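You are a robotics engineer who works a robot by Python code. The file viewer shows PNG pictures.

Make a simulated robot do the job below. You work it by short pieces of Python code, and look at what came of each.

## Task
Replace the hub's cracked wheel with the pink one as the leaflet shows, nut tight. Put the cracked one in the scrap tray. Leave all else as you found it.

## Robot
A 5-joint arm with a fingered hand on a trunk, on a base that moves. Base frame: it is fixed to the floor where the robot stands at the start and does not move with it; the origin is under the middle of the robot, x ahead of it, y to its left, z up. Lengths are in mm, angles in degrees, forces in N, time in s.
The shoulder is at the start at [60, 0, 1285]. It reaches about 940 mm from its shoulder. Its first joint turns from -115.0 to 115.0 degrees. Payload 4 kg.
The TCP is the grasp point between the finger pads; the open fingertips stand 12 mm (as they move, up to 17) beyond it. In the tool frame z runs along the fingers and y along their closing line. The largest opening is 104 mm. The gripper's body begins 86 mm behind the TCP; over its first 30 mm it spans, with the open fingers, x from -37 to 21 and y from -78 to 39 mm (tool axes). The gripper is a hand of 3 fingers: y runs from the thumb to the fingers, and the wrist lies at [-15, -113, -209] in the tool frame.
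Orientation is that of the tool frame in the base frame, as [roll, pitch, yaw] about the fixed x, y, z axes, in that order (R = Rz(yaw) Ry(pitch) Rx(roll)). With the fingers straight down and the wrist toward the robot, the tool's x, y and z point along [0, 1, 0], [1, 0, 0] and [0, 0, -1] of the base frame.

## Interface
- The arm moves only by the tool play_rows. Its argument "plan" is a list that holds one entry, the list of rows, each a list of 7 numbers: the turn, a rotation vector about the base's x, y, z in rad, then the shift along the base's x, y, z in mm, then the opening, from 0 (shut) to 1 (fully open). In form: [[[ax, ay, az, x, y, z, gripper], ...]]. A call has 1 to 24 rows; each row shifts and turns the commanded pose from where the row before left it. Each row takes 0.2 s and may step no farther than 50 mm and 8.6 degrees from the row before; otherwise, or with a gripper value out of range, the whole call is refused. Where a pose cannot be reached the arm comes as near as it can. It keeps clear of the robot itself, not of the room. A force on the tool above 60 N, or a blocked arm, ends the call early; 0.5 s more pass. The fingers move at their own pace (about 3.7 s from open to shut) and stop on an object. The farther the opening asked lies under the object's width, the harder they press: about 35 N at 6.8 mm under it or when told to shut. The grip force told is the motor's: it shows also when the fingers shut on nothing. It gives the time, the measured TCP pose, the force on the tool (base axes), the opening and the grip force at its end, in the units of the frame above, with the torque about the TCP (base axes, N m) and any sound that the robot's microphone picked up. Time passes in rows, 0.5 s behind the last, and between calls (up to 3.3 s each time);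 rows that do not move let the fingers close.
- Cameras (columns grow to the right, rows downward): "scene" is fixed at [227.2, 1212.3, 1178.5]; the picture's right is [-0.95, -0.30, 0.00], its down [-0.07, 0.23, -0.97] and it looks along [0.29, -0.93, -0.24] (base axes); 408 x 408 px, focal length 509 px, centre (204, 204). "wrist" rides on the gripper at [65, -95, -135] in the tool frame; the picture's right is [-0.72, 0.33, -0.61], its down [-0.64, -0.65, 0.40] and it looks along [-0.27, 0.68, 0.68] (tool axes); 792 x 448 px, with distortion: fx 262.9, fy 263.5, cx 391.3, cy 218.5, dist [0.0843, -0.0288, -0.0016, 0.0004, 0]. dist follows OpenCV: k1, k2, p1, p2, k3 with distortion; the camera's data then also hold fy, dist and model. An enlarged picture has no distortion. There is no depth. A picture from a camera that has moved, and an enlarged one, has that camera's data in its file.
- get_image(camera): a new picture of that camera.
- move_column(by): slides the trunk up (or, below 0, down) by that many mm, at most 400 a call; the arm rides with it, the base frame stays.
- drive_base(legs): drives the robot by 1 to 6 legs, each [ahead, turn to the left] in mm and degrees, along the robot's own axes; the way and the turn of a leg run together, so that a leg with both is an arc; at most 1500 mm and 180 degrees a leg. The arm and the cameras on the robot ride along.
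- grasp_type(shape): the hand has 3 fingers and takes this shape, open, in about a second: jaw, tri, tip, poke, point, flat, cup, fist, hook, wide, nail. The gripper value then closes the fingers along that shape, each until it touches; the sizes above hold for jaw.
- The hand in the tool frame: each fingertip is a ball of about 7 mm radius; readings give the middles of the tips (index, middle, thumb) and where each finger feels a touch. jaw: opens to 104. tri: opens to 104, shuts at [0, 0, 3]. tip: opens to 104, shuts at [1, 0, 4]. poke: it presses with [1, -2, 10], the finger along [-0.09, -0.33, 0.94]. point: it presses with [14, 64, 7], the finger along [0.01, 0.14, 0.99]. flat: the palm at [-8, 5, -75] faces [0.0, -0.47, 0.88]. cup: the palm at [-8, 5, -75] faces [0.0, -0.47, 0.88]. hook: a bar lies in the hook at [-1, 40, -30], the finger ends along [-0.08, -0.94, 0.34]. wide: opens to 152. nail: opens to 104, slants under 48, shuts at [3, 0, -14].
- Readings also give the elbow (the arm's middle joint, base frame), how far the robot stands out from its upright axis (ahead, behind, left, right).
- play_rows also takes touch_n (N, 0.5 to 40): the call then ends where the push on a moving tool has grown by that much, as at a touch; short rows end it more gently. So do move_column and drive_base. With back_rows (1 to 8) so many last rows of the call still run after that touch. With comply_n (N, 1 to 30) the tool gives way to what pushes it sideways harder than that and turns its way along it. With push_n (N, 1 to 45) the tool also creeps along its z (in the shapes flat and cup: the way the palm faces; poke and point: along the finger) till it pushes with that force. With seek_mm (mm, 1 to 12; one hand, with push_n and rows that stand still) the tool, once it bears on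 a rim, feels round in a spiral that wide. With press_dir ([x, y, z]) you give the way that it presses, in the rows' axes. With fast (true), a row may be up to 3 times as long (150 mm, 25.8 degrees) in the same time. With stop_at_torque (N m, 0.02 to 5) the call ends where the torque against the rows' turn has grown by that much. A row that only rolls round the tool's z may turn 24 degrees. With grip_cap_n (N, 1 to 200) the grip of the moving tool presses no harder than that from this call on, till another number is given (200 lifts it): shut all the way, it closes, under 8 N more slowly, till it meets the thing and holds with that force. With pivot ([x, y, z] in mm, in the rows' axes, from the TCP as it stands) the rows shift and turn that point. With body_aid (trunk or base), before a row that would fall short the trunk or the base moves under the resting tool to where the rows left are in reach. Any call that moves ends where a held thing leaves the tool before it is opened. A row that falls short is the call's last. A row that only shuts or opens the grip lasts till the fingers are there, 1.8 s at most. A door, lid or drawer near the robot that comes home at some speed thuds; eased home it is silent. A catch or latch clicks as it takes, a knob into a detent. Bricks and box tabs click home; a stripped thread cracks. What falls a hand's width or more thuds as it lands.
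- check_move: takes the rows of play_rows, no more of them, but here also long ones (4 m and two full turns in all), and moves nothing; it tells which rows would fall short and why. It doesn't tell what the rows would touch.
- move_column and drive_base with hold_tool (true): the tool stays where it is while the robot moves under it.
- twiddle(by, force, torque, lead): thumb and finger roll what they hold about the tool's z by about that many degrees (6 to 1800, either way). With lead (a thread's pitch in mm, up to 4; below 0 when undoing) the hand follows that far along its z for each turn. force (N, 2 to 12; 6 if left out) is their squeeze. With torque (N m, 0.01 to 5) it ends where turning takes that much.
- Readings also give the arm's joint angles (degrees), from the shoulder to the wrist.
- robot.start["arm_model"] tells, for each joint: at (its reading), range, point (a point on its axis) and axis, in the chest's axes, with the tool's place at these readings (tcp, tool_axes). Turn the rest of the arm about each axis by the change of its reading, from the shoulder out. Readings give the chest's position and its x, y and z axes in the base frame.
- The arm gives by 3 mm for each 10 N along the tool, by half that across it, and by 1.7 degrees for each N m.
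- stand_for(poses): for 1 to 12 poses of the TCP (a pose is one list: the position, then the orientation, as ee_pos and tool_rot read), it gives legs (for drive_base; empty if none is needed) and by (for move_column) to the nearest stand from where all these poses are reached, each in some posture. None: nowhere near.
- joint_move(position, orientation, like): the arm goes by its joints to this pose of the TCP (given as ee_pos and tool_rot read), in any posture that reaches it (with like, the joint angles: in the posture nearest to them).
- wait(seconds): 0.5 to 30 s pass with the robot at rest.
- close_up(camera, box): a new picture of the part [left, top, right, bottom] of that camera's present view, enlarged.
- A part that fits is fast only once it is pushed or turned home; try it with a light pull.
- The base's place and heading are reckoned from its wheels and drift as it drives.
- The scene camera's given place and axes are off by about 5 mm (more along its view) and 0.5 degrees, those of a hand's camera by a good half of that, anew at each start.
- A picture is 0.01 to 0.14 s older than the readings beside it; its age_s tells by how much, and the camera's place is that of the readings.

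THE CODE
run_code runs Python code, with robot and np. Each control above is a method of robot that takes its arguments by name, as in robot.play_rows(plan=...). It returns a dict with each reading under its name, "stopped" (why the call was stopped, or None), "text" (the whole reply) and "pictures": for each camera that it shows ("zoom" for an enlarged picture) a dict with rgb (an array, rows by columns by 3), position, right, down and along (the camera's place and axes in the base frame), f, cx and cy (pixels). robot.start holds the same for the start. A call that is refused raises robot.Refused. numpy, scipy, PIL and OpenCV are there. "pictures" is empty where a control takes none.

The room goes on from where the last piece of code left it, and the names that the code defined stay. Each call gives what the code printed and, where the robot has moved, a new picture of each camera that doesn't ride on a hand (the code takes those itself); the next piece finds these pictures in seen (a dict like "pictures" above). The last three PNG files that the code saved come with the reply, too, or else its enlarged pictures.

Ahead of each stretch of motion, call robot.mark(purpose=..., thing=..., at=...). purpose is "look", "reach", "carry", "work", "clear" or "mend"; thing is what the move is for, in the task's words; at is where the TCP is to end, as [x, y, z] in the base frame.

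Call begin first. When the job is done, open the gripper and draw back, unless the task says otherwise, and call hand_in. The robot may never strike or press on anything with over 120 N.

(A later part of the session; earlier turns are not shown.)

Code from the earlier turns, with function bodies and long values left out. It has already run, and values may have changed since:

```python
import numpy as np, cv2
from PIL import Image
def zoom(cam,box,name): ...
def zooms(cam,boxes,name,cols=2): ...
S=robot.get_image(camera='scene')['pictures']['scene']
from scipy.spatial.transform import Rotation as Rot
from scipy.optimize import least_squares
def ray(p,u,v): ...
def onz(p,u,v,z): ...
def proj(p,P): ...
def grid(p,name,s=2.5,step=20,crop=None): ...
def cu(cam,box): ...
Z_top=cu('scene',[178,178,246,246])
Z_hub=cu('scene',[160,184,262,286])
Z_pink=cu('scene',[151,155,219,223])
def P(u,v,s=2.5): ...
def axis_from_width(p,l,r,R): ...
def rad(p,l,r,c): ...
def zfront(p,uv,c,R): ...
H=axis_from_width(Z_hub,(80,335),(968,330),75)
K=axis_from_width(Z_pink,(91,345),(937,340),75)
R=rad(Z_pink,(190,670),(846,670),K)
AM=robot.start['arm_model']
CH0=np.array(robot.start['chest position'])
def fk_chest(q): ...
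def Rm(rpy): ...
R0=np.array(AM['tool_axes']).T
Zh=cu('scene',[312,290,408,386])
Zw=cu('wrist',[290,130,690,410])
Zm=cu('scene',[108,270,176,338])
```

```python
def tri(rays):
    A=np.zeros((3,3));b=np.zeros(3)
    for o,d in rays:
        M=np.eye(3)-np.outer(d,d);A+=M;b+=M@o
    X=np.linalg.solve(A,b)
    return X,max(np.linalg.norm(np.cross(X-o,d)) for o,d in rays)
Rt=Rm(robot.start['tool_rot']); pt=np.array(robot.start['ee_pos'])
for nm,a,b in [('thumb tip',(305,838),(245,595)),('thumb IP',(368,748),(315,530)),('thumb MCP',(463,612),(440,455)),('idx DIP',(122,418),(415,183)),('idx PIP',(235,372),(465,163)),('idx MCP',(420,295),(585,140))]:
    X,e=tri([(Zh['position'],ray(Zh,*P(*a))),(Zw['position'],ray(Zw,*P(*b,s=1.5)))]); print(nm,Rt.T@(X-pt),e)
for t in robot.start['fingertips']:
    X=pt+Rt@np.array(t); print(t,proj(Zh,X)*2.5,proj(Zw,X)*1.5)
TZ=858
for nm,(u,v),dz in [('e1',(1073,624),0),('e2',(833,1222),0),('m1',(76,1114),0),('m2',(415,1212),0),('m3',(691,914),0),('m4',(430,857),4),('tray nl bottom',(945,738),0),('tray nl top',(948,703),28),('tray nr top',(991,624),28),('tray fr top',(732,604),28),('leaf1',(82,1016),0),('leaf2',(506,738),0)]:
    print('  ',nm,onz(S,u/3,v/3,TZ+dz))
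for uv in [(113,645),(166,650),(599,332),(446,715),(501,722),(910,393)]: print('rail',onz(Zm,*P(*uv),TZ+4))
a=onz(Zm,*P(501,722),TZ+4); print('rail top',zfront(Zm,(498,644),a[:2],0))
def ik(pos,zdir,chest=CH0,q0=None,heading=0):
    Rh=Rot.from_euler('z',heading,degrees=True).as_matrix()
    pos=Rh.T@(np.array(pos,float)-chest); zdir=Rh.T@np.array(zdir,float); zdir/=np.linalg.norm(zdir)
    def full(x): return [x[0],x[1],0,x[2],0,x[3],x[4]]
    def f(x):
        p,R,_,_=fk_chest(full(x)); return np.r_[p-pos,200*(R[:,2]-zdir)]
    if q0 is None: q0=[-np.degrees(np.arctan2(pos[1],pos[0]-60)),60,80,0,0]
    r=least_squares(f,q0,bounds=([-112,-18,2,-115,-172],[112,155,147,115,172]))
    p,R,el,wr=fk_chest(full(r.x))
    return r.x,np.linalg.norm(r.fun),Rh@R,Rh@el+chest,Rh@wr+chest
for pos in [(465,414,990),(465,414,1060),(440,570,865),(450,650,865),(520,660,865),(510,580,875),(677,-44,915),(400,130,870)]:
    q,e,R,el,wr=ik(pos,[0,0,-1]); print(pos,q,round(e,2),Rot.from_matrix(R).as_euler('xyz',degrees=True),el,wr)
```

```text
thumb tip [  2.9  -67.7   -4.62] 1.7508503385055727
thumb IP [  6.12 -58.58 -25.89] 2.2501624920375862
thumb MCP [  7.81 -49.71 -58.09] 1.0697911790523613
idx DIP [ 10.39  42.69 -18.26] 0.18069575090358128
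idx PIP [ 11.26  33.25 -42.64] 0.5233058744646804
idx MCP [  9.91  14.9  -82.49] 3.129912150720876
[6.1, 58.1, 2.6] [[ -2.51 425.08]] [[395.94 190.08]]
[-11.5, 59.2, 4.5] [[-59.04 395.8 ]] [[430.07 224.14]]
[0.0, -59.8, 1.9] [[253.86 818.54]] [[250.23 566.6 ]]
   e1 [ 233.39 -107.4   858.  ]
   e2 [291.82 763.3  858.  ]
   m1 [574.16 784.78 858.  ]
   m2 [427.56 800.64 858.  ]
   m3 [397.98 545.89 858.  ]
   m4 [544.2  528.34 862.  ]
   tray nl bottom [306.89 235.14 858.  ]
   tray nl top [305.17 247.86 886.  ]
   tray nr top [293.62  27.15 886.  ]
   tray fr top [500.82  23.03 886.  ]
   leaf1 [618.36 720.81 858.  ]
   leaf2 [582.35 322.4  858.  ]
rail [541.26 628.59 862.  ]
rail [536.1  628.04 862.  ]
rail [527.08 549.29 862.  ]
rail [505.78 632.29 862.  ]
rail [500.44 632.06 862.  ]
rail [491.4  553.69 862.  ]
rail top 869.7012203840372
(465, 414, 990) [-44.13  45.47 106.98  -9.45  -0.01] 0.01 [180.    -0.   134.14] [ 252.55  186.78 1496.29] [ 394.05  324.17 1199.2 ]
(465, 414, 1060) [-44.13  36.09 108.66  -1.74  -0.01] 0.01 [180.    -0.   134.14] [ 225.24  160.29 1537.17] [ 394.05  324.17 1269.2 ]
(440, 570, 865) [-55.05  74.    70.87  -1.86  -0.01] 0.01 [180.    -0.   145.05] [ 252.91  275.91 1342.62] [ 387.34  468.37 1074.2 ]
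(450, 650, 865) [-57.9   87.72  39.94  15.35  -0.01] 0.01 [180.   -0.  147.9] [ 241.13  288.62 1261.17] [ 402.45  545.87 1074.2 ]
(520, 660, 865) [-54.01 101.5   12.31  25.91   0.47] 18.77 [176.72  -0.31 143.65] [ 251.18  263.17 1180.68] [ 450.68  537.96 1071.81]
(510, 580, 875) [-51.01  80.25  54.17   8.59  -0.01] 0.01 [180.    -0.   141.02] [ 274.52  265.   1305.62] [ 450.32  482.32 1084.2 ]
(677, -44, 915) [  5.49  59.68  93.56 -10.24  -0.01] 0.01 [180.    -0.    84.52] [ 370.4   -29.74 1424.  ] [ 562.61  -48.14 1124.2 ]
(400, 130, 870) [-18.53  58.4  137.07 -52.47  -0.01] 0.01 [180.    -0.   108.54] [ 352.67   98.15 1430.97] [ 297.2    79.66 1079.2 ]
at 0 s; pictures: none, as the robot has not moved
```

```python
from scipy.interpolate import PchipInterpolator
ST=dict(robot.start)
LOG=[]
def upd(r,show=True):
    global ST
    ST.update({k:v for k,v in r.items() if k!='pictures'}); LOG.append({k:v for k,v in r.items() if k!='pictures'})
    if show: print('\n'.join(l for l in r['text'].split('\n') if not l.startswith(('stands out','trunk travel','elbow','chest axes')))+'\n')
    return r
def cur(): return np.array(ST['ee_pos'],float),Rm(ST['tool_rot'])
def chest(): return np.array(ST['chest position'],float)
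def q5(): j=ST['joint angles']; return np.array([j[0],j[1],j[3],j[5],j[6]],float)
def fk(q):
    p,R,el,wr=fk_chest([q[0],q[1],0,q[2],0,q[3],q[4]]); return p+chest(),R
def Rdown(pos):
    d=np.array(pos[:2],float)-(chest()[:2]+[60,-0.15]); r=np.linalg.norm(d)
    az=np.arctan2(d[1],d[0])-np.arcsin(15.06/r)
    y=np.array([np.cos(az),np.sin(az),0]); z=np.array([0,0,-1.]); return np.stack([np.cross(y,z),y,z],1)
def rows_of(poses,g,start=None):
    p,R=start if start is not None else cur(); rows=[]
    gs=g if hasattr(g,'__len__') else [g]*len(poses)
    for (p2,R2),gg in zip(poses,gs):
        rows.append([float(v) for v in np.r_[Rot.from_matrix(R2@R.T).as_rotvec(),p2-p,gg]]); p,R=np.array(p2,float),R2
    return rows
def resample(dense,mm=42,deg=7.5,ease=True,n=None):
    c=[0]
    for (p,R),(p2,R2) in zip(dense[:-1],dense[1:]):
        c.append(c[-1]+max(np.linalg.norm(p2-p)/mm,np.degrees(Rot.from_matrix(R2@R.T).magnitude())/deg)+1e-9)
    c=np.array(c)
    if ease:
        N=n or max(int(np.ceil(c[-1]+1.3)),2); w=np.ones(N); w[0]=.55; w[-1]=.4
        if N>3: w[-2]=.75
    else:
        N=n or max(int(np.ceil(c[-1])),1); w=np.ones(N)
    s=np.cumsum(w)/w.sum()*c[-1]
    return [dense[min(np.searchsorted(c,x-1e-7),len(dense)-1)] for x in s]
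def jpath(W,t=None,N=800):
    W=np.array(W,float); t=np.arange(len(W)) if t is None else np.array(t,float)
    f=PchipInterpolator(t,W); return [fk(f(x)) for x in np.linspace(t[0],t[-1],N)]
def edge_x(y): return 240.6+0.067*y
HAND=np.array([[x,y,z] for x in(-28,24) for y in(-68,74) for z in (11,-40)]+[[x,y,-110] for x in(-37,21) for y in(-78,39)]+[[85,-115,-135],[85,-75,-135],[-60,-113,-209],[30,-113,-209],[-15,-155,-180],[-15,-70,-240]],float)
qa=ik((60+480*np.cos(np.radians(80)),480*np.sin(np.radians(80)),1010),[0,0,-1],chest())[0]
qb=ik((345,455,1075),[0,0,-1],chest())[0]
print(qa,qb)
W=[q5(),[-72,145,58,-110,3],[-82,105,100,-85,1],qa,qb]
poses=resample(jpath(W,[0,1,2,3.2,4.2]),mm=47,deg=8)
print(len(poses))
for p,R in poses:
    Q=p+HAND@R.T; print(p,'front gap',round((edge_x(Q[:,1])-Q[:,0]).min()),'z',round(Q[:,2].min()),round(Q[:,2].max()))
rows=rows_of(poses,np.linspace(1,0.62,len(poses)))
print(robot.check_move(plan=[rows[:24]])['text'])
```

```text
[-78.21  34.11 127.94 -19.04  -0.01] [-56.33  29.48 117.73  -4.2   -0.01]
23
[265.96 206.87 615.18] front gap -70 z 550 709
[236.59 232.65 613.57] front gap -36 z 549 708
[204.42 254.27 610.52] front gap 0 z 546 706
[170.23 271.44 605.77] front gap 40 z 543 704
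[136.8  283.64 598.45] front gap 79 z 538 700
[117.39 301.12 595.52] front gap 103 z 539 718
[106.58 325.35 606.48] front gap 118 z 556 756
[ 99.25 351.69 632.34] front gap 122 z 589 806
[ 97.86 380.35 668.1 ] front gap 121 z 630 859
[102.58 411.65 702.78] front gap 118 z 668 902
[107.73 439.25 737.79] front gap 115 z 706 944
[112.98 462.84 776.39] front gap 112 z 747 988
[118.25 481.41 819.26] front gap 108 z 792 1036
[123.2  493.04 863.67] front gap 104 z 840 1086
[127.83 497.4  908.4 ] front gap 100 z 887 1135
[132.57 494.   954.19] front gap 96 z 936 1186
[138.37 481.84 996.61] front gap 90 z 983 1234
[ 165.4   460.17 1017.5 ] front gap 61 z 1002 1261
[ 208.79  451.96 1029.07] front gap 13 z 1012 1274
[ 253.25  450.23 1042.03] front gap -36 z 1025 1287
[ 297.18  451.68 1056.63] front gap -84 z 1042 1300
[ 328.3   453.71 1068.26] front gap -118 z 1056 1310
[ 345.  455. 1075.] front gap -135 z 1064 1315
would fall short: row 7, 8, 9, 10, 11, 12, 13, 14, 15, 16, 17, 18, 19, 20, 21, 22, 23 (row 7: the arm would meet the robot's body; short by 7.0 mm and 2.0 degrees; another posture of the arm reaches the last pose; with body_aid the robot looks for a place from which the rows are in reach)
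fingertips at the last pose, as now bent (base frame): [[372.0, 506.0, 1071.0], [387.0, 498.0, 1070.0], [313.0, 406.0, 1072.0]]
at 0 s; pictures: scene
```

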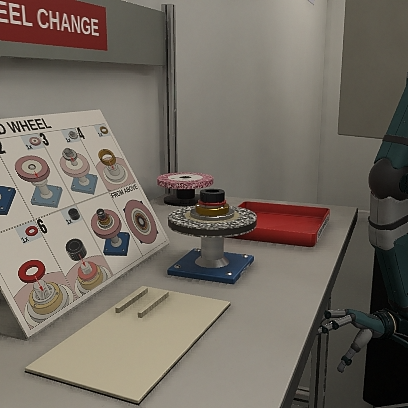

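```python
qa=ik((60+510*np.cos(np.radians(78)),510*np.sin(np.radians(78)),1000),[0,0,-1],chest())[0]
qb=ik((345,455,1075),[0,0,-1],chest())[0]
W=[q5(),[-68,138,60,-105,3],[-79,100,92,-70,1],qa+[0,8,-2,-10,0],qb]
poses=resample(jpath(W,[0,1,2,3.2,4.2]),mm=47,deg=8)
print(len(poses))
for p,R in poses:
    Q=p+HAND@R.T; print(p,'front gap',round((edge_x(Q[:,1])-Q[:,0]).min()),'z',round(Q[:,2].min()),round(Q[:,2].max()))
rows=rows_of(poses,np.linspace(1,0.62,len(poses)))
c=robot.check_move(plan=[rows[:24]]);print(c)
```

```text
21
[266.84 207.71 615.26] front gap -71 z 550 709
[242.41 239.73 614.28] front gap -42 z 550 709
[217.9  274.77 612.91] front gap -12 z 549 710
[193.43 312.65 611.96] front gap 19 z 550 711
[172.45 353.49 612.59] front gap 46 z 553 719
[157.71 391.48 616.4 ] front gap 66 z 562 749
[145.57 421.28 627.71] front gap 83 z 580 786
[136.23 445.88 649.68] front gap 96 z 609 832
[135.52 470.03 686.73] front gap 98 z 653 888
[140.42 488.92 728.85] front gap 94 z 699 940
[145.01 500.87 772.5 ] front gap 90 z 747 991
[149.46 507.28 818.04] front gap 85 z 795 1042
[153.89 509.03 863.03] front gap 80 z 843 1091
[159.24 508.09 909.02] front gap 74 z 891 1141
[167.67 509.51 954.13] front gap 65 z 938 1189
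[189.14 513.07 993.25] front gap 43 z 978 1229
[ 223.53  507.55 1024.08] front gap 4 z 1010 1261
[ 260.76  496.04 1046.55] front gap -39 z 1033 1284
[ 300.65  479.03 1063.52] front gap -84 z 1051 1302
[ 329.5   464.   1071.89] front gap -117 z 1060 1311
[ 345.  455. 1075.] front gap -135 z 1064 1315
{'stopped': None, 'text': "would fall short: row 6, 7, 8, 9, 10, 11, 12, 13, 14, 15, 16, 17, 18, 19, 20, 21 (row 6: the arm would meet the robot's body; short by 18.0 mm and 3.0 degrees; another posture of the arm reaches the last pose; with body_aid the robot looks for a place from which the rows are in reach)\nfingertips at the last pose, as now bent (base frame): [[373.0, 506.0, 1071.0], [387.0, 498.0, 1070.0], [313.0, 406.0, 1072.0]]", 'would fall short': "row 6, 7, 8, 9, 10, 11, 12, 13, 14, 15, 16, 17, 18, 19, 20, 21 (row 6: the arm would meet the robot's body; short by 18.0 mm and 3.0 degrees; another posture of the arm reaches the last pose; with body_aid the robot looks for a place from which the rows are in reach)", 'fingertips at the last pose, as now bent (base frame)': [[373.0, 506.0, 1071.0], [387.0, 498.0, 1070.0], [313.0, 406.0, 1072.0]], 'pictures': {}}
at 0 s; pictures: scene
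```

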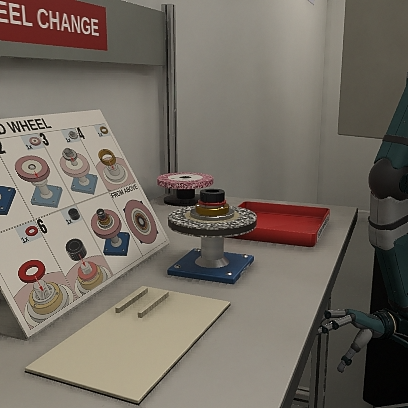

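```python
def chk(poses,g=1.0):
    c=robot.check_move(plan=[rows_of(poses,g)[:24]]); return c.get('would fall short',c['text'])
for q2,q4,q6 in [(138,60,-105),(120,75,-90),(100,92,-70),(80,105,-50),(60,115,-35),(42,122,-25)]:
    for q1 in (-70,-74,-78,-84):
        ps_=resample(jpath([q5(),[-60,q2,q4,q6,0],[q1,q2,q4,q6,0]],N=200),n=20,ease=False)
        print(q2,q1,str(chk(ps_))[:130])
```

```text
138 -70 row 5, 6, 7, 8, 9, 10, 16 (row 5: the arm would meet the robot's body; short by 5.0 mm and 1.0 degrees; another posture of the arm
138 -74 row 4, 5, 6, 7, 8, 14, 20 (row 4: the arm would meet the robot's body; short by 6.0 mm and 1.0 degrees; another posture of the arm
138 -78 row 3, 4, 5, 6, 7, 8, 12, 16, 20 (row 3: the arm would meet the robot's body; short by 4.0 mm and 1.0 degrees; another posture of 
138 -84 row 3, 4, 5, 6, 9, 13, 16, 19 (row 3: the arm would meet the robot's body; short by 15.0 mm and 3.0 degrees; another posture of th
120 -70 row 2, 3, 4, 5, 6, 7, 8, 9, 10, 11, 12, 13, 14, 16, 18, 20 (row 2: the arm would meet the robot's body; short by 15.0 mm and 2.0 d
120 -74 row 1, 2, 3, 4, 5, 6, 7, 8, 9, 10, 11, 12, 13, 14, 16, 18, 20 (row 1: the arm would meet the robot's body; short by 4.0 mm and 0.0
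120 -78 row 1, 2, 3, 4, 5, 6, 7, 8, 9, 10, 11, 12, 14, 16, 17, 18, 19, 20 (row 1: the arm would meet the robot's body; short by 7.0 mm and
120 -84 row 1, 2, 3, 4, 5, 6, 7, 8, 9, 10, 12, 14, 15, 16, 17, 18, 19, 20 (row 1: the arm would meet the robot's body; short by 11.0 mm an
100 -70 row 1, 2, 3, 4, 5, 6, 7, 8, 9, 10, 11, 12, 13, 14, 15, 17, 19, 20 (row 1: the arm would meet the robot's body; short by 7.0 mm and
100 -74 row 1, 2, 3, 4, 5, 6, 7, 8, 9, 10, 11, 12, 13, 14, 15, 17, 18, 19, 20 (row 1: the arm would meet the robot's body; short by 12.0 m
100 -78 row 1, 2, 3, 4, 5, 6, 7, 8, 9, 10, 11, 12, 13, 14, 15, 16, 17, 18, 19, 20 (row 1: the arm would meet the robot's body; short by 12
100 -84 row 1, 2, 3, 4, 5, 6, 7, 8, 9, 10, 11, 12, 13, 14, 15, 16, 17, 18, 19, 20 (row 1: the arm would meet the robot's body; short by 17
80 -70 row 1, 2, 3, 4, 5, 6, 7, 8, 9, 10, 11, 12, 13, 14, 15, 16, 17, 18, 19, 20 (row 1: the arm would meet the robot's body; short by 16
80 -74 row 1, 2, 3, 4, 5, 6, 7, 8, 9, 10, 11, 12, 13, 14, 15, 16, 17, 18, 19, 20 (row 1: the arm would meet the robot's body; short by 16
80 -78 row 1, 2, 3, 4, 5, 6, 7, 8, 9, 10, 11, 12, 13, 14, 15, 16, 17, 18, 19, 20 (row 1: the arm would meet the robot's body; short by 16
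80 -84 row 1, 2, 3, 4, 5, 6, 7, 8, 9, 10, 11, 12, 13, 14, 15, 16, 17, 18, 19, 20 (row 1: the arm would meet the robot's body; short by 23
60 -70 row 1, 2, 3, 4, 5, 6, 7, 8, 9, 10, 11, 12, 13, 14, 15, 16, 17, 18, 19, 20 (row 1: the arm would meet the robot's body; short by 27
60 -74 row 1, 2, 3, 4, 5, 6, 7, 8, 9, 10, 11, 12, 13, 14, 15, 16, 17, 18, 19, 20 (row 1: the arm would meet the robot's body; short by 27
60 -78 row 1, 2, 3, 4, 5, 6, 7, 8, 9, 10, 11, 12, 13, 14, 15, 16, 17, 18, 19, 20 (row 1: the arm would meet the robot's body; short by 26
60 -84 row 1, 2, 3, 4, 5, 6, 7, 8, 9, 10, 11, 12, 13, 14, 15, 16, 17, 18, 19, 20 (row 1: the arm would meet the robot's body; short by 26
42 -70 row 1, 2, 3, 4, 5, 6, 7, 8, 9, 10, 11, 12, 13, 14, 15, 16, 17, 18, 19, 20 (row 1: the arm would meet the robot's body; short by 35
42 -74 row 1, 2, 3, 4, 5, 6, 7, 8, 9, 10, 11, 12, 13, 14, 15, 16, 17, 18, 19, 20 (row 1: the arm would meet the robot's body; short by 35
42 -78 row 1, 2, 3, 4, 5, 6, 7, 8, 9, 10, 11, 12, 13, 14, 15, 16, 17, 18, 19, 20 (row 1: the arm would meet the robot's body; short by 35
42 -84 row 1, 2, 3, 4, 5, 6, 7, 8, 9, 10, 11, 12, 13, 14, 15, 16, 17, 18, 19, 20 (row 1: the arm would meet the robot's body; short by 35
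at 0 s; pictures: scene
```

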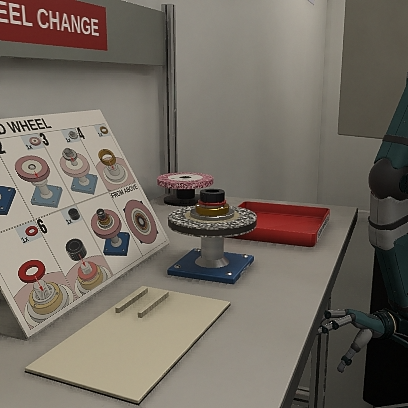

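```python
q=q5()
def t(W,n=20):
    ps_=resample(jpath([q]+W,N=400),n=n,ease=False); print([list(np.round(w)) for w in W],n,'->',str(chk(ps_))[:200].split('\n')[0])
np.set_printoptions(legacy='1.25') if np.__version__>='2' else None
t([q+[-45,0,0,0,0]])
t([q+[-45,0,0,0,0]],6)
t([q+[0,-30,0,0,0]])
t([q+[0,-30,0,0,0]],8)
t([q+[0,0,0,30,0]])
t([q+[0,0,0,30,0]],4)
t([q+[0,0,-20,0,0]])
t([q+[0,-40,35,0,0]])
t([q+[-42,-3,0,0,0],q+[-42,-50,35,0,0]])
t([q+[-42,-3,0,0,0],q+[-42,-50,35,0,0],[-79,50,120,-100,0],[-79,40,120,-20,0]],24)
t([qb],1)
```

```text
[[-82.0, 148.0, 53.0, -115.0, 6.0]] 20 -> every row is in reach
[[-82.0, 148.0, 53.0, -115.0, 6.0]] 6 -> every row is in reach
[[-37.0, 118.0, 53.0, -115.0, 6.0]] 20 -> row 2, 3, 4, 5, 6, 7, 8, 9, 10, 11, 12, 13, 14, 15, 16, 17, 18, 19, 20 (row 2: the arm would meet the robot's body; short by 16.0 mm and 1.0 degrees; another posture of the arm reaches the last pose; 
[[-37.0, 118.0, 53.0, -115.0, 6.0]] 8 -> row 1, 2, 3, 4, 5, 6, 7, 8 (row 1: the arm would meet the robot's body; short by 29.0 mm and 2.0 degrees; another posture of the arm reaches the last pose; with body_aid the robot looks for a place fr
[[-37.0, 148.0, 53.0, -85.0, 6.0]] 20 -> every row is in reach
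[[-37.0, 148.0, 53.0, -85.0, 6.0]] 4 -> every row is in reach
[[-37.0, 148.0, 33.0, -115.0, 6.0]] 20 -> every row is in reach
[[-37.0, 108.0, 88.0, -115.0, 6.0]] 20 -> row 2, 3, 4, 5, 6, 7, 8, 9, 10, 11, 12, 13, 14, 15, 16, 17, 18, 19, 20 (row 2: the arm would meet the robot's body; short by 14.0 mm and 0.0 degrees; another posture of the arm reaches the last pose; 
[[-79.0, 145.0, 53.0, -115.0, 6.0], [-79.0, 98.0, 88.0, -115.0, 6.0]] 20 -> row 12, 13, 14, 15, 16, 17, 18, 19, 20 (row 12: the arm would meet the robot's body; short by 9.0 mm and 0.0 degrees; another posture of the arm reaches the last pose; with body_aid the robot looks fo
[[-79.0, 145.0, 53.0, -115.0, 6.0], [-79.0, 98.0, 88.0, -115.0, 6.0], [-79, 50, 120, -100, 0], [-79, 40, 120, -20, 0]] 24 -> row 7, 8, 9, 10, 11, 12, 13, 14, 15, 16, 17, 18, 19, 20, 21, 22, 23, 24 (row 7: the arm would meet the robot's body; short by 28.0 mm and 1.0 degrees; another posture of the arm reaches the last pose;
[[-56.0, 29.0, 118.0, -4.0, -0.0]] 1 -> row 1 (row 1: joint 4 at its end (1 is at the shoulder); short by 533.0 mm and 60.0 degrees; another posture of the arm reaches the last pose; with body_aid the robot looks for a place from which the
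at 0 s; pictures: scene
```

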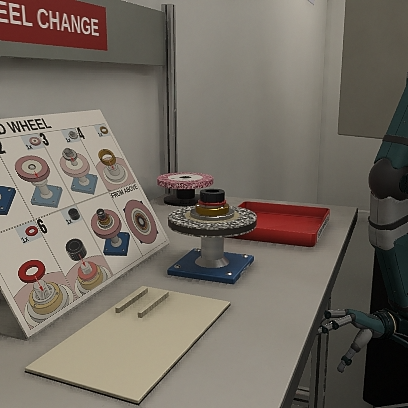

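```python
def tq(Q,label=''):
    print(label,'->',str(chk([fk(x) for x in Q]))[:230].split('\n')[0])
def lin(a,b,n): return [np.array(a)+(np.array(b)-np.array(a))*k/n for k in range(1,n+1)]
for d6 in (5,15,30,45):
    a=q+[-42,0,0,d6,-5]
    for dq in (1,3,5):
        tq(lin(q,a,6)+lin(a,a+[0,-dq*18,0,0,0],18),f'd6 {d6} dq2 {dq}')
a=q+[-42,0,0,30,-5]
tq(lin(q,a,6)+lin(a,a+[0,-72,54,0,0],18),'both')
```

```text
d6 5 dq2 1 -> row 23, 24 (row 23: the arm would meet the robot's body; short by 6.0 mm and 1.0 degrees; the last pose is in reach with the trunk moved by -500.0 mm; with body_aid the robot looks for a place from which the rows are in reach)
d6 5 dq2 3 -> row 12, 13, 14, 15, 16, 17, 18, 19, 20, 21, 22, 23, 24 (row 12: the arm would meet the robot's body; short by 17.0 mm and 1.0 degrees; another posture of the arm reaches the last pose; with body_aid the robot looks for a place fro
d6 5 dq2 5 -> row 10, 11, 12, 13, 14, 15, 16, 17, 18, 19, 20, 21, 22, 23, 24 (row 10: the arm would meet the robot's body; short by 47.0 mm and 4.0 degrees; another posture of the arm reaches the last pose; with body_aid the robot looks for a p
d6 15 dq2 1 -> row 23, 24 (row 23: the arm would meet the robot's body; short by 6.0 mm and 0.0 degrees; the last pose is in reach with the trunk moved by -150.0 mm; with body_aid the robot looks for a place from which the rows are in reach)
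d6 15 dq2 3 -> row 12, 13, 14, 15, 16, 17, 18, 19, 20, 21, 22, 23, 24 (row 12: the arm would meet the robot's body; short by 17.0 mm and 1.0 degrees; another posture of the arm reaches the last pose; with body_aid the robot looks for a place fro
d6 15 dq2 5 -> row 10, 11, 12, 13, 14, 15, 16, 17, 18, 19, 20, 21, 22, 23, 24 (row 10: the arm would meet the robot's body; short by 49.0 mm and 4.0 degrees; another posture of the arm reaches the last pose; with body_aid the robot looks for a p
d6 30 dq2 1 -> row 23, 24 (row 23: the arm would meet the robot's body; short by 6.0 mm and 0.0 degrees; the last pose is in reach with the trunk moved by -150.0 mm; with body_aid the robot looks for a place from which the rows are in reach)
d6 30 dq2 3 -> row 12, 13, 14, 15, 16, 17, 18, 19, 20, 21, 22, 23, 24 (row 12: the arm would meet the robot's body; short by 28.0 mm and 2.0 degrees; another posture of the arm reaches the last pose; with body_aid the robot looks for a place fro
d6 30 dq2 5 -> row 10, 11, 12, 13, 14, 15, 16, 17, 18, 19, 20, 21, 22, 23, 24 (row 10: the arm would meet the robot's body; short by 56.0 mm and 4.0 degrees; another posture of the arm reaches the last pose; with body_aid the robot looks for a p
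d6 45 dq2 1 -> row 23, 24 (row 23: the arm would meet the robot's body; short by 5.0 mm and 0.0 degrees; the last pose is in reach with the trunk moved by -150.0 mm; with body_aid the robot looks for a place from which the rows are in reach)
d6 45 dq2 3 -> row 12, 13, 14, 15, 16, 17, 18, 19, 20, 21, 22, 23, 24 (row 12: the arm would meet the robot's body; short by 29.0 mm and 2.0 degrees; another posture of the arm reaches the last pose; with body_aid the robot looks for a place fro
d6 45 dq2 5 -> row 10, 11, 12, 13, 14, 15, 16, 17, 18, 19, 20, 21, 22, 23, 24 (row 10: the arm would meet the robot's body; short by 58.0 mm and 4.0 degrees; another posture of the arm reaches the last pose; with body_aid the robot looks for a p
both -> row 11, 12, 13, 14, 15, 16, 17, 18, 19, 20, 21, 22, 23, 24 (row 11: the arm would meet the robot's body; short by 29.0 mm and 1.0 degrees; another posture of the arm reaches the last pose; with body_aid the robot looks for a place
at 0 s; pictures: scene
```

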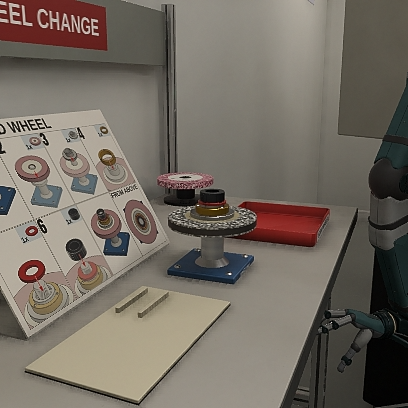

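```python
import time
t0=time.time()
def code(Q):
    s=str(chk([fk(x) for x in Q]))
    if 'every row' in s: return '.'
    if 'another posture' in s: return 'o'
    return 'X'
q2s=list(range(150,85,-6))
print('     ',q2s)
for q1 in (-110,-100,-90,-79,-60,-37,-15,0):
    a=np.array([q1,150,60,-85,0.])
    print(q1,'   '.join(code(lin(q,a,4)+lin(a,[q1,q2,60,-85,0],4)) for q2 in q2s),round(time.time()-t0))
    if time.time()-t0>200: break
```

```text
[150, 144, 138, 132, 126, 120, 114, 108, 102, 96, 90]
-110 X   X   X   o   X   X   X   X   X   X   X 6
-100 X   X   X   o   X   o   X   X   o   o   o 14
-90 X   o   o   X   X   o   X   X   o   o   o 18
-79 X   o   o   o   X   o   X   X   o   o   o 23
-60 X   o   o   X   X   X   X   X   o   o   o 29
-37 X   X   X   X   X   X   o   o   o   o   o 38
-15 X   X   X   X   X   o   o   o   o   o   o 43
0 X   X   X   X   o   o   o   o   o   o   o 49
at 0 s; pictures: scene
```

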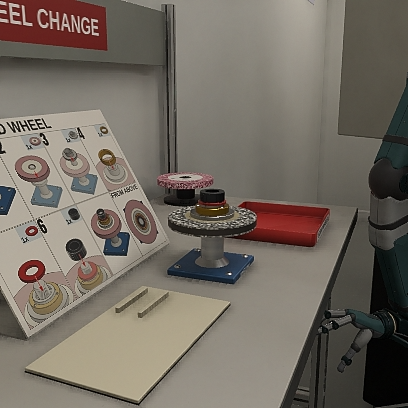

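```python
import re
def firstfail(Q):
    s=str(chk([fk(x) for x in Q]))
    if 'every row' in s: return None,''
    k=int(re.search(r'row (\d+)',s).group(1)); return k,s[s.find('('):][:170]
for q1 in (-111,-100,-90,-79,-70,-60,-50,-37,-25,-10,0,20,60):
    a=np.array([q1,148.4,50,-85,0.])
    Q=lin(q,a,5)+lin(a,a+[0,-57,0,0,0],19)
    k,s=firstfail(Q); print(q1,k,Q[k-1] if k else '',s)
for q4 in (5,20,35):
    a=np.array([-79,148.4,q4,-85,0.])
    Q=lin(q,a,5)+lin(a,a+[0,-57,0,0,0],19)
    k,s=firstfail(Q); print('q4',q4,k,Q[k-1] if k else '',s)
print(robot.stand_for(poses=[[465,414,990,180,0,134.14]])['text'])
```

```text
-111 4 [-96.22 148.4   50.52 -91.04   1.1 ] (row 4: the arm would meet the robot's body; short by 22.0 mm and 5.0 degrees; no clear posture reaches the last pose from here; with body_aid the robot looks for a place
-100 5 [-100.   148.4   50.   -85.     0. ] (row 5: the arm would meet the robot's body; short by 41.0 mm and 9.0 degrees; another posture of the arm reaches the last pose; with body_aid the robot looks for a place
-90 11 [-90.  130.4  50.  -85.    0. ] (row 11: the arm would meet the robot's body; short by 34.0 mm and 2.0 degrees; another posture of the arm reaches the last pose; with body_aid the robot looks for a plac
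-79 11 [-79.  130.4  50.  -85.    0. ] (row 11: the arm would meet the robot's body; short by 27.0 mm and 2.0 degrees; another posture of the arm reaches the last pose; with body_aid the robot looks for a plac
-70 11 [-70.  130.4  50.  -85.    0. ] (row 11: the arm would meet the robot's body; short by 7.0 mm and 0.0 degrees; another posture of the arm reaches the last pose; with body_aid the robot looks for a place
-60 9 [-60.  136.4  50.  -85.    0. ] (row 9: the arm would meet the robot's body; short by 12.0 mm and 1.0 degrees; another posture of the arm reaches the last pose; with body_aid the robot looks for a place
-50 8 [-50.  139.4  50.  -85.    0. ] (row 8: the arm would meet the robot's body; short by 41.0 mm and 3.0 degrees; another posture of the arm reaches the last pose; with body_aid the robot looks for a place
-37 6 [-37.  145.4  50.  -85.    0. ] (row 6: the arm would meet the robot's body; short by 15.0 mm and 1.0 degrees; another posture of the arm reaches the last pose; with body_aid the robot looks for a place
-25 4 [-27.42 148.4   50.52 -91.04   1.1 ] (row 4: the arm would meet the robot's body; short by 4.0 mm and 1.0 degrees; another posture of the arm reaches the last pose; with body_aid the robot looks for a place 
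-10 2 [ -26.26  148.4    51.56 -103.12    3.3 ] (row 2: the arm would meet the robot's body; short by 16.0 mm and 4.0 degrees; another posture of the arm reaches the last pose; with body_aid the robot looks for a place
0 2 [ -22.26  148.4    51.56 -103.12    3.3 ] (row 2: the arm would meet the robot's body; short by 34.0 mm and 7.0 degrees; another posture of the arm reaches the last pose; with body_aid the robot looks for a place
20 1 [ -25.68  148.4    52.08 -109.16    4.4 ] (row 1: the arm would meet the robot's body; short by 17.0 mm and 3.0 degrees; another posture of the arm reaches the last pose; with body_aid the robot looks for a place
60 1 [ -17.68  148.4    52.08 -109.16    4.4 ] (row 1: the arm would meet the robot's body; short by 55.0 mm and 11.0 degrees; another posture of the arm reaches the last pose; with body_aid the robot looks for a plac
q4 5 3 [-62.24 148.4   24.04 -97.08   2.2 ] (row 3: the arm would meet the robot's body; short by 23.0 mm and 2.0 degrees; another posture of the arm reaches the last pose; with body_aid the robot looks for a place
q4 20 4 [-70.62 148.4   26.52 -91.04   1.1 ] (row 4: the arm would meet the robot's body; short by 3.0 mm and 0.0 degrees; another posture of the arm reaches the last pose; with body_aid the robot looks for a place 
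q4 35 11 [-79.  130.4  35.  -85.    0. ] (row 11: the arm would meet the robot's body; short by 30.0 mm and 2.0 degrees; another posture of the arm reaches the last pose; with body_aid the robot looks for a plac
legs: []
by: 0.0
at 0 s; pictures: scene
```

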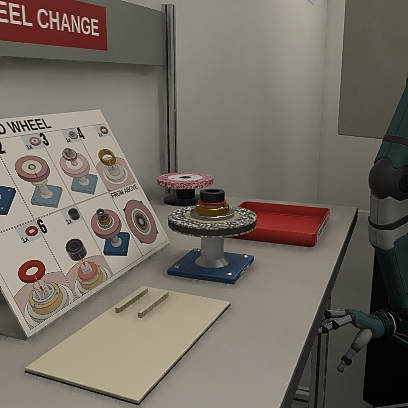

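```python
def pose6(p,R): return [float(v) for v in np.r_[p,Rot.from_matrix(R).as_euler('xyz',degrees=True)]]
def sf(qq):
    r=robot.stand_for(poses=[pose6(*fk(qq))]); 
    return '.' if (r.get('legs')==[] and abs(r.get('by'))<1) else ('b' if r.get('legs')==[] else 'L')
print('start',robot.stand_for(poses=[pose6(*cur())])['text'])
t0=time.time()
q2s=list(range(148,90,-5)); print(q2s)
for q1 in (-90,-79,-70,-60,-37,0):
    print(q1,'    '.join(sf([q1,q2,45,-85,0]) for q2 in q2s),round(time.time()-t0))
    if time.time()-t0>150: break
zooms('scene',[[308,50,408,150],[308,140,408,240],[308,230,408,330],[308,308,408,408]],'a.png')
im=np.array(Image.open('a.png'));Image.fromarray((255*(im/255.)**0.5).astype(np.uint8)).save('a.png')
```

```text
start legs: None
by: None
[148, 143, 138, 133, 128, 123, 118, 113, 108, 103, 98, 93]
-90 L    b    b    b    b    b    b    b    b    L    L    L 3
-79 L    b    b    b    b    b    b    b    b    b    L    L 6
-70 L    b    b    b    b    b    b    b    b    b    L    L 9
-60 L    b    b    b    b    b    b    b    b    b    L    L 12
-37 b    b    b    b    b    b    b    b    b    b    b    b 15
0 b    b    b    b    b    b    b    b    b    b    b    b 20
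at 0 s; pictures: scene, a.png
```

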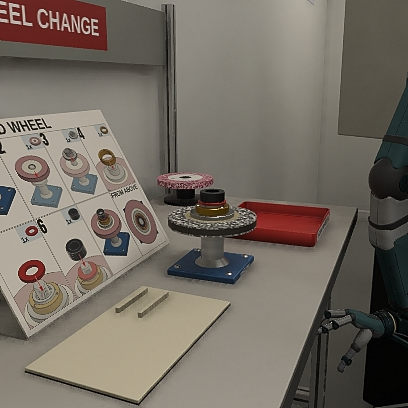

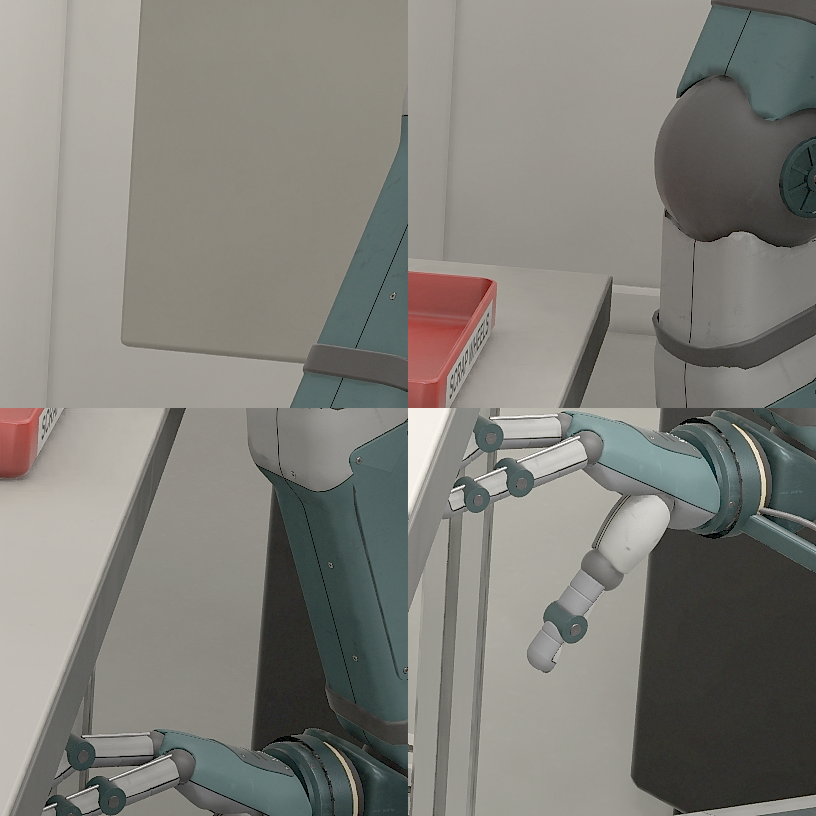

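```python
def play(poses,g,show=True,start=None,**kw):
    rows=rows_of(poses,g,start)
    r=robot.play_rows(plan=[rows],**kw); upd(r,show); 
    if r['stopped']: print('STOPPED:',r['stopped'])
    return r
poses=resample(jpath([q5(),[-60,143,56,-106,3],[-81,134,62,-97,1]]),mm=45,deg=8)
c=chk(poses); print(len(poses),c)
if 'every row' in c:
    robot.mark(purpose='reach',thing='nut',at=[465,414,988])
    r=play(poses,np.linspace(1,0.8,len(poses)))
    print(r['pictures'].keys())
    q=q5(); print(fk(q)[0],cur()[0])
    for dq in (0.5,3):
        Q=lin(q,q+np.array([0,-24,20,12,0])*dq,24); k,s=firstfail(Q); print(k,Q[k-1] if k else '',s)
    Image.fromarray(robot.get_image(camera='wrist')['pictures']['wrist']['rgb']).save('w.png')
```

```text
8 every row is in reach
fingertips at the last pose, as now bent (base frame): [[107.0, 425.0, 637.0], [124.0, 424.0, 636.0], [98.0, 341.0, 556.0]]
time: 2.1
ee_pos: [105.9, 380.0, 598.2]
tool_rot: [136.2, -0.9, 170.5]
ft_force: [0.2, 0.2, 0.5]
ft_torque: [0.02, 0.02, 0.03]
opening: 82.7
finger_force: 0.1
shape: jaw
fingertips: [[5.8, 46.8, 4.9], [-11.3, 46.7, 3.5], [0.2, -47.3, 3.6]]
joint angles: [-80.7, 134.3, 0.0, 61.5, 0.0, -96.7, 0.9]
joints allow a turn about the tool's z of: [0.0, 0.0]
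robot x, y, heading: [-0.2, 1.2, -0.2]
chest position: [0.1, 0.4, 1284.8]

dict_keys([])
[106.62 380.95 597.97] [105.9 380.  598.2]
4 [-80.7  132.3   63.17 -95.7    0.9 ] (row 4: the arm would meet the robot's body; short by 3.0 mm and 0.0 degrees; the last pose is in reach with the trunk moved by -150.0 mm; with body_aid the robot looks f
1 [-80.7 131.3  64.  -95.2   0.9] (row 1: the arm would meet the robot's body; short by 15.0 mm and 1.0 degrees; another posture of the arm reaches the last pose; with body_aid the robot looks for a place
at 2 s; pictures: scene, w.png
```

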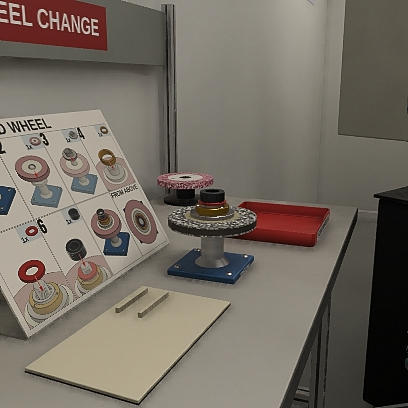

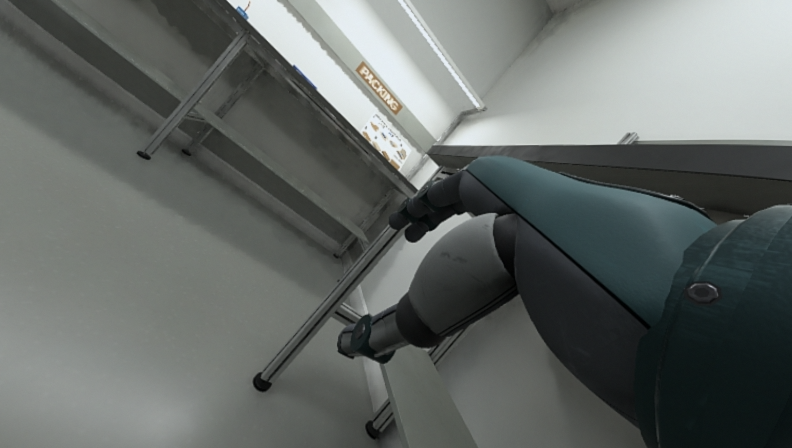

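```python
pa=np.array([60+490*np.cos(np.radians(82)),490*np.sin(np.radians(82)),1030.])
qa=ik(pa,[0,0,-1],chest())[0]; print(qa)
p6=pose6(pa,Rdown(pa)); print(p6)
try:
    r=robot.joint_move(position=p6[:3],orientation=p6[3:],like=[float(qa[0]),float(qa[1]),0,float(qa[2]),0,float(qa[3]),0]); upd(r)
except robot.Refused as e: print('refused',e)
```

```text
[-80.25  31.58 126.61 -15.18  -0.  ]
[128.1948194704321, 485.2313536833695, 1030.0, 180.0, 0.0, 170.2453285874371]
refused it found no way there; nothing moved
at 2 s; pictures: scene
```

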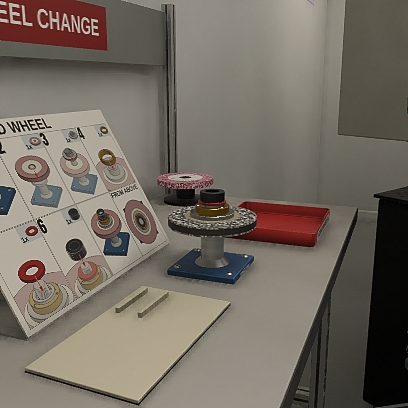

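```python
q=q5(); t0=time.time()
for q1 in (-111,-105,-100,-95,-90,-85,-80,-76,-73,-70,-67,-64,-60):
    a=np.array([q1,140,50,-85,0.])
    Q=lin(q,a,2)+lin(a,a+[0,-13.2,0,0,0],22)
    k,s=firstfail(Q); print(q1,k,Q[k-1] if k else '',s[:150])
for q4,q6 in ((30,-85),(70,-85),(75,-110),(45,-30),(45,10)):
    a=np.array([-80,136,q4,q6,0.])
    Q=lin(q,a,6)+lin(a,a+[0,-9,0,0,0],18)
    k,s=firstfail(Q); print('q4',q4,q6,k,Q[k-1] if k else '',s[:150])
print(time.time()-t0)
def code2(Q):
    s=str(chk([fk(x) for x in Q]))
    if 'every row' in s: return '   .'
    if 'another posture' in s: return '   o'
    m=re.search(r'trunk moved by (-?\d+)',s)
    if m: return '%4d'%int(m.group(1))
    return '   X'
q2s=list(range(140,85,-4)); print('    ',' '.join('%4d'%x for x in q2s))
for q1 in (-105,-90,-80,-70,-60,-45,-30,0,30,60,80):
    print('%4d'%q1,' '.join(code2([[q1,q2,45,-60,0]]) for q2 in q2s),round(time.time()-t0))
    if time.time()-t0>200: break
```

```text
-111 1 [-95.85 137.15  55.75 -90.85   0.45] (row 1: the arm would meet the robot's body; short by 74.0 mm and 11.0 degrees; no clear posture reaches the last pose from here; with body_aid the ro
-105 1 [-92.85 137.15  55.75 -90.85   0.45] (row 1: the arm would meet the robot's body; short by 60.0 mm and 9.0 degrees; the last pose is in reach with the trunk moved by -150.0 mm; with body_
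-100 1 [-90.35 137.15  55.75 -90.85   0.45] (row 1: the arm would meet the robot's body; short by 50.0 mm and 7.0 degrees; the last pose is in reach with the trunk moved by -150.0 mm; with body_
-95 1 [-87.85 137.15  55.75 -90.85   0.45] (row 1: the arm would meet the robot's body; short by 37.0 mm and 6.0 degrees; the last pose is in reach with the trunk moved by -150.0 mm; with body_
-90 1 [-85.35 137.15  55.75 -90.85   0.45] (row 1: the arm would meet the robot's body; short by 28.0 mm and 4.0 degrees; the last pose is in reach with the trunk moved by -150.0 mm; with body_
-85 1 [-82.85 137.15  55.75 -90.85   0.45] (row 1: the arm would meet the robot's body; short by 20.0 mm and 3.0 degrees; the last pose is in reach with the trunk moved by -150.0 mm; with body_
-80 1 [-80.35 137.15  55.75 -90.85   0.45] (row 1: the arm would meet the robot's body; short by 19.0 mm and 2.0 degrees; the last pose is in reach with the trunk moved by -150.0 mm; with body_
-76 1 [-78.35 137.15  55.75 -90.85   0.45] (row 1: the arm would meet the robot's body; short by 22.0 mm and 3.0 degrees; the last pose is in reach with the trunk moved by -150.0 mm; with body_
-73 1 [-76.85 137.15  55.75 -90.85   0.45] (row 1: the arm would meet the robot's body; short by 27.0 mm and 3.0 degrees; the last pose is in reach with the trunk moved by -150.0 mm; with body_
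-70 1 [-75.35 137.15  55.75 -90.85   0.45] (row 1: the arm would meet the robot's body; short by 32.0 mm and 4.0 degrees; the last pose is in reach with the trunk moved by -150.0 mm; with body_
-67 1 [-73.85 137.15  55.75 -90.85   0.45] (row 1: the arm would meet the robot's body; short by 38.0 mm and 5.0 degrees; the last pose is in reach with the trunk moved by -150.0 mm; with body_
-64 1 [-72.35 137.15  55.75 -90.85   0.45] (row 1: the arm would meet the robot's body; short by 44.0 mm and 6.0 degrees; the last pose is in reach with the trunk moved by -150.0 mm; with body_
-60 1 [-70.35 137.15  55.75 -90.85   0.45] (row 1: the arm would meet the robot's body; short by 54.0 mm and 7.0 degrees; the last pose is in reach with the trunk moved by -150.0 mm; with body_
q4 30 -85 3 [-80.35 135.15  45.75 -90.85   0.45] (row 3: the arm would meet the robot's body; short by 11.0 mm and 1.0 degrees; the last pose is in reach with the trunk moved by -100.0 mm; with body_
q4 70 -85 3 [-80.35 135.15  65.75 -90.85   0.45] (row 3: the arm would meet the robot's body; short by 9.0 mm and 1.0 degrees; the last pose is in reach with the trunk moved by -150.0 mm; with body_a
q4 75 -110 3 [ -80.35  135.15   68.25 -103.35    0.45] (row 3: the arm would meet the robot's body; short by 7.0 mm and 0.0 degrees; no clear posture reaches the last pose from here; with body_aid the robo
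q4 45 -30 3 [-80.35 135.15  53.25 -63.35   0.45] (row 3: the arm would meet the robot's body; short by 7.0 mm and 2.0 degrees; the last pose is in reach with the trunk moved by -150.0 mm; with body_a
q4 45 10 3 [-80.35 135.15  53.25 -43.35   0.45] (row 3: the arm would meet the robot's body; short by 9.0 mm and 3.0 degrees; the last pose is in reach with the trunk moved by -150.0 mm; with body_a
9.489646434783936
      140  136  132  128  124  120  116  112  108  104  100   96   92   88
-105 -200 -200 -150 -150 -100 -100 -100  -50  -50  -50    o    o    o    o 12
 -90 -200 -200 -150 -150 -100 -100 -100  -50  -50  -50    o    o    o    o 14
 -80 -200 -200 -150 -150 -100 -100 -100  -50  -50  -50    o    o    o    o 18
 -70 -200 -200 -150 -150 -100 -100 -100  -50  -50  -50    o    o    o    o 20
 -60 -200 -200 -150 -150 -100 -100 -100  -50  -50  -50    o    o    o    o 22
 -45 -150 -150 -100 -100 -100  -50  -50  -50    o    o    o    o    o    o 25
 -30 -150 -100 -100  -50  -50  -50  -50    o    o    o    o    o    o    o 27
   0 -100 -100  -50  -50  -50    o    o    o    o    o    o    o    o    o 31
  30 -150 -100 -100  -50  -50  -50    o    o    o    o    o    o    o    o 36
  60 -150 -100 -100 -100  -50  -50  -50    o    o    o    o    o    o    o 40
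  80 -150 -100 -100  -50  -50  -50    o    o    o    o    o    o    o    o 44
at 2 s; pictures: scene
```

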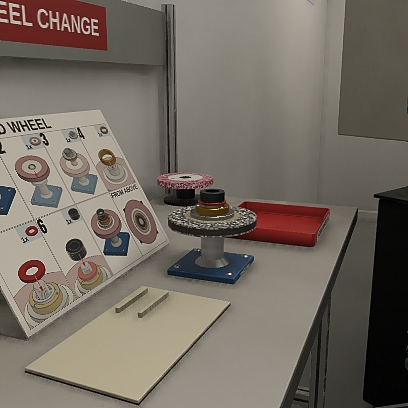

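```python
p0,R0=cur(); pf,Rf=fk(q)
def fkc(x):
    p,R=fk(x); return p+(p0-pf),R@Rf.T@R0
def ff(Q):
    s=str(chk([fkc(x) for x in Q],0.8))
    if 'every row' in s: return 'ok to %s'%Q[-1]
    k=int(re.search(r'row (\d+)',s).group(1)); return '%s %s'%(Q[k-1],s[:260])
for d in ([0,-2.4,0,0,0],[0,-6,0,0,0],[0,2.4,0,0,0],[12,0,0,0,0],[-12,0,0,0,0],[12,-6,0,0,0],[12,-3,0,0,0],[-12,-6,0,0,0],[-24,-3,-15,0,0],[0,0,-25,0,0],[0,0,0,60,0],[0,-36,0,0,0]):
    print(d,ff(lin(q,q+d,24)))
print(robot.stand_for(poses=[pose6(*cur())])['text'])
print(robot.check_move(plan=[[[0,0,0,0,0,50,0.8]]*5])['text'])
```

```text
[0, -2.4, 0, 0, 0] ok to [-80.7 131.9  61.5 -96.7   0.9]
[0, -6, 0, 0, 0] [-80.7 133.3  61.5 -96.7   0.9] row 4, 5, 6, 7, 8, 9, 10, 11, 12, 13, 14, 15, 16, 17, 18, 19, 20, 21, 22, 23, 24 (row 4: the arm would meet the robot's body; short by 4.0 mm and 0.0 degrees; the last pose is in reach with the trunk moved by -150.0 mm; with body_aid the robot looks for a plac
[0, 2.4, 0, 0, 0] ok to [-80.7 136.7  61.5 -96.7   0.9]
[12, 0, 0, 0, 0] ok to [-68.7 134.3  61.5 -96.7   0.9]
[-12, 0, 0, 0, 0] ok to [-92.7 134.3  61.5 -96.7   0.9]
[12, -6, 0, 0, 0] [-78.7 133.3  61.5 -96.7   0.9] row 4, 5, 6, 7, 8, 9, 10, 11, 12, 13, 14, 15, 16, 17, 18, 19, 20, 21, 22, 23, 24 (row 4: the arm would meet the robot's body; short by 5.0 mm and 1.0 degrees; the last pose is in reach with the trunk moved by -150.0 mm; with body_aid the robot looks for a plac
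[12, -3, 0, 0, 0] [-76.2  133.18  61.5  -96.7    0.9 ] row 9, 10, 11, 12, 13, 14, 15, 16, 17, 18, 19, 21, 22, 23, 24 (row 9: the arm would meet the robot's body; short by 4.0 mm and 1.0 degrees; the last pose is in reach with the trunk moved by -200.0 mm; with body_aid the robot looks for a place from which the ro
[-12, -6, 0, 0, 0] [-82.2  133.55  61.5  -96.7    0.9 ] row 3, 4, 5, 6, 7, 8, 9, 10, 11, 12, 13, 14, 15, 16, 17, 18, 19, 20, 21, 22, 23, 24 (row 3: the arm would meet the robot's body; short by 4.0 mm and 0.0 degrees; the last pose is in reach with the trunk moved by -150.0 mm; with body_aid the robot looks for a p
[-24, -3, -15, 0, 0] [-85.7  133.68  58.38 -96.7    0.9 ] row 5, 6, 7, 8, 9, 10, 11, 12, 13, 14, 15, 16, 17, 18, 19, 20, 21, 22, 23, 24 (row 5: the arm would meet the robot's body; short by 9.0 mm and 1.0 degrees; the last pose is in reach with the trunk moved by -150.0 mm; with body_aid the robot looks for a place f
[0, 0, -25, 0, 0] ok to [-80.7 134.3  36.5 -96.7   0.9]
[0, 0, 0, 60, 0] ok to [-80.7 134.3  61.5 -36.7   0.9]
[0, -36, 0, 0, 0] [-80.7 132.8  61.5 -96.7   0.9] row 1, 2, 3, 4, 5, 6, 7, 8, 9, 10, 11, 12, 13, 14, 15, 16, 17, 18, 19, 20, 21, 22, 23, 24 (row 1: the arm would meet the robot's body; short by 13.0 mm and 1.0 degrees; another posture of the arm reaches the last pose; with body_aid the robot looks for a place
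legs: []
by: -200.0
would fall short: row 1, 2, 3, 4, 5 (row 1: the arm would meet the robot's body; short by 48.0 mm and 0.0 degrees; the last pose is in reach with the trunk moved by 50.0 mm; with body_aid the robot looks for a place from which the rows are in reach)
fingertips at the last pose, as now bent (base frame): [[105.0, 419.0, 878.0], [122.0, 416.0, 879.0], [99.0, 350.0, 814.0]]
at 2 s; pictures: scene
```

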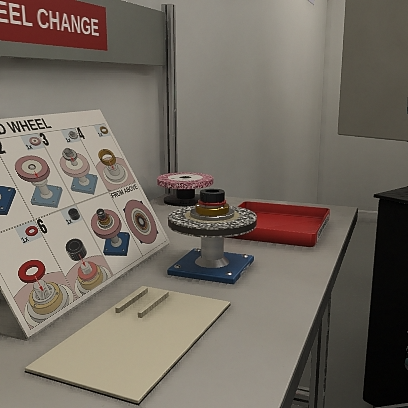

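```python
for s in (0.1,0.12,0.14,0.17,0.2):
    print(s,ff(lin(q,q+[0,-24*s,0,0,0],24))[:150])
for n in (10,16,21):
    a=q+[0,-0.1*n,0,0,0]
    print(n,ff(lin(q,a,n)+lin(a,a+[0,-3,0,0,0],3))[:150])
```

```text
0.1 ok to [-80.7 131.9  61.5 -96.7   0.9]
0.12 ok to [-80.7  131.42  61.5  -96.7    0.9 ]
0.14 ok to [-80.7  130.94  61.5  -96.7    0.9 ]
0.17 ok to [-80.7  130.22  61.5  -96.7    0.9 ]
0.2 [-80.7 131.5  61.5 -96.7   0.9] row 14, 21 (row 14: the arm would meet the robot's body; short by 3.0 mm and 0.0 degrees; the last pose is in reach wi
10 [-80.7 132.3  61.5 -96.7   0.9] row 11, 12, 13 (row 11: the arm would meet the robot's body; short by 14.0 mm and 1.0 degrees; the last pose is in rea
16 [-80.7 131.7  61.5 -96.7   0.9] row 17, 18, 19 (row 17: the arm would meet the robot's body; short by 13.0 mm and 1.0 degrees; the last pose is in rea
21 [-80.7 131.2  61.5 -96.7   0.9] row 22, 23, 24 (row 22: the arm would meet the robot's body; short by 13.0 mm and 1.0 degrees; the last pose is in rea
at 2 s; pictures: scene
```

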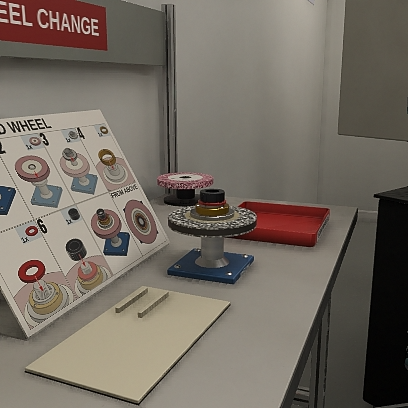

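```python
dirq=np.array([0,-1,0.85,0.9,-0.02])
def creep():
    global q,p0,R0,pf,Rf
    q=q5(); p0,R0=cur(); pf,Rf=fk(q)
    Q=lin(q,q+dirq*24*0.175,24)
    s=ff(Q)
    if not s.startswith('ok'): print('check:',s); return False
    r=play([fkc(x) for x in Q],0.8,show=False)
    print('aim',Q[-1],'got',q5(),'t',ST['time'],'F',ST['ft_force'],'chest',ST['chest position'],r['stopped'])
    q=q5(); p0,R0=cur(); pf,Rf=fk(q)
    for s_ in (0.3,1.5): print('  next at',s_,ff(lin(q,q+dirq*24*s_,24))[:140])
    return r
r=creep(); print(r['text'])
```

```text
aim [-80.7  130.1   65.07 -92.92   0.82] got [-80.9 133.7  61.8 -96.    0.8] t 7.0 F [0.0, 0.8, -0.3] chest [0.1, 0.4, 1284.8] None
  next at 0.3 ok to [-80.9  126.5   67.92 -89.52   0.66]
  next at 1.5 [-80.9  132.2   63.07 -94.65   0.77] row 1, 2, 3, 4, 5, 6, 7, 8, 9, 10, 11, 12, 13, 14, 15, 16, 17, 18, 19, 20, 21, 22, 23, 24 (row 1: the a
time: 7.0
ee_pos: [106.1, 385.0, 597.9]
tool_rot: [136.6, -0.7, 170.7]
ft_force: [0.0, 0.8, -0.3]
ft_torque: [0.0, 0.0, -0.01]
opening: 81.8
finger_force: 0.0
shape: jaw
fingertips: [[6.1, 48.5, 3.3], [-10.4, 47.3, 3.5], [0.4, -50.4, 3.1]]
joint angles: [-80.9, 133.7, 0.0, 61.8, 0.0, -96.0, 0.8]
elbow: [96.2, 218.1, 1022.2]
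joints allow a turn about the tool's z of: [0.0, 0.0]
trunk travel left (down, up): [-798.0, 192.0]
robot x, y, heading: [-0.2, 1.2, -0.2]
stands out: [286.0, 286.0, 434.0, 326.0]
chest position: [0.1, 0.4, 1284.8]
chest axes: [[1.0, 0.0, 0.0], [0.0, 1.0, -0.0002], [0.0, 0.0002, 1.0]]
at 7 s; pictures: scene
```

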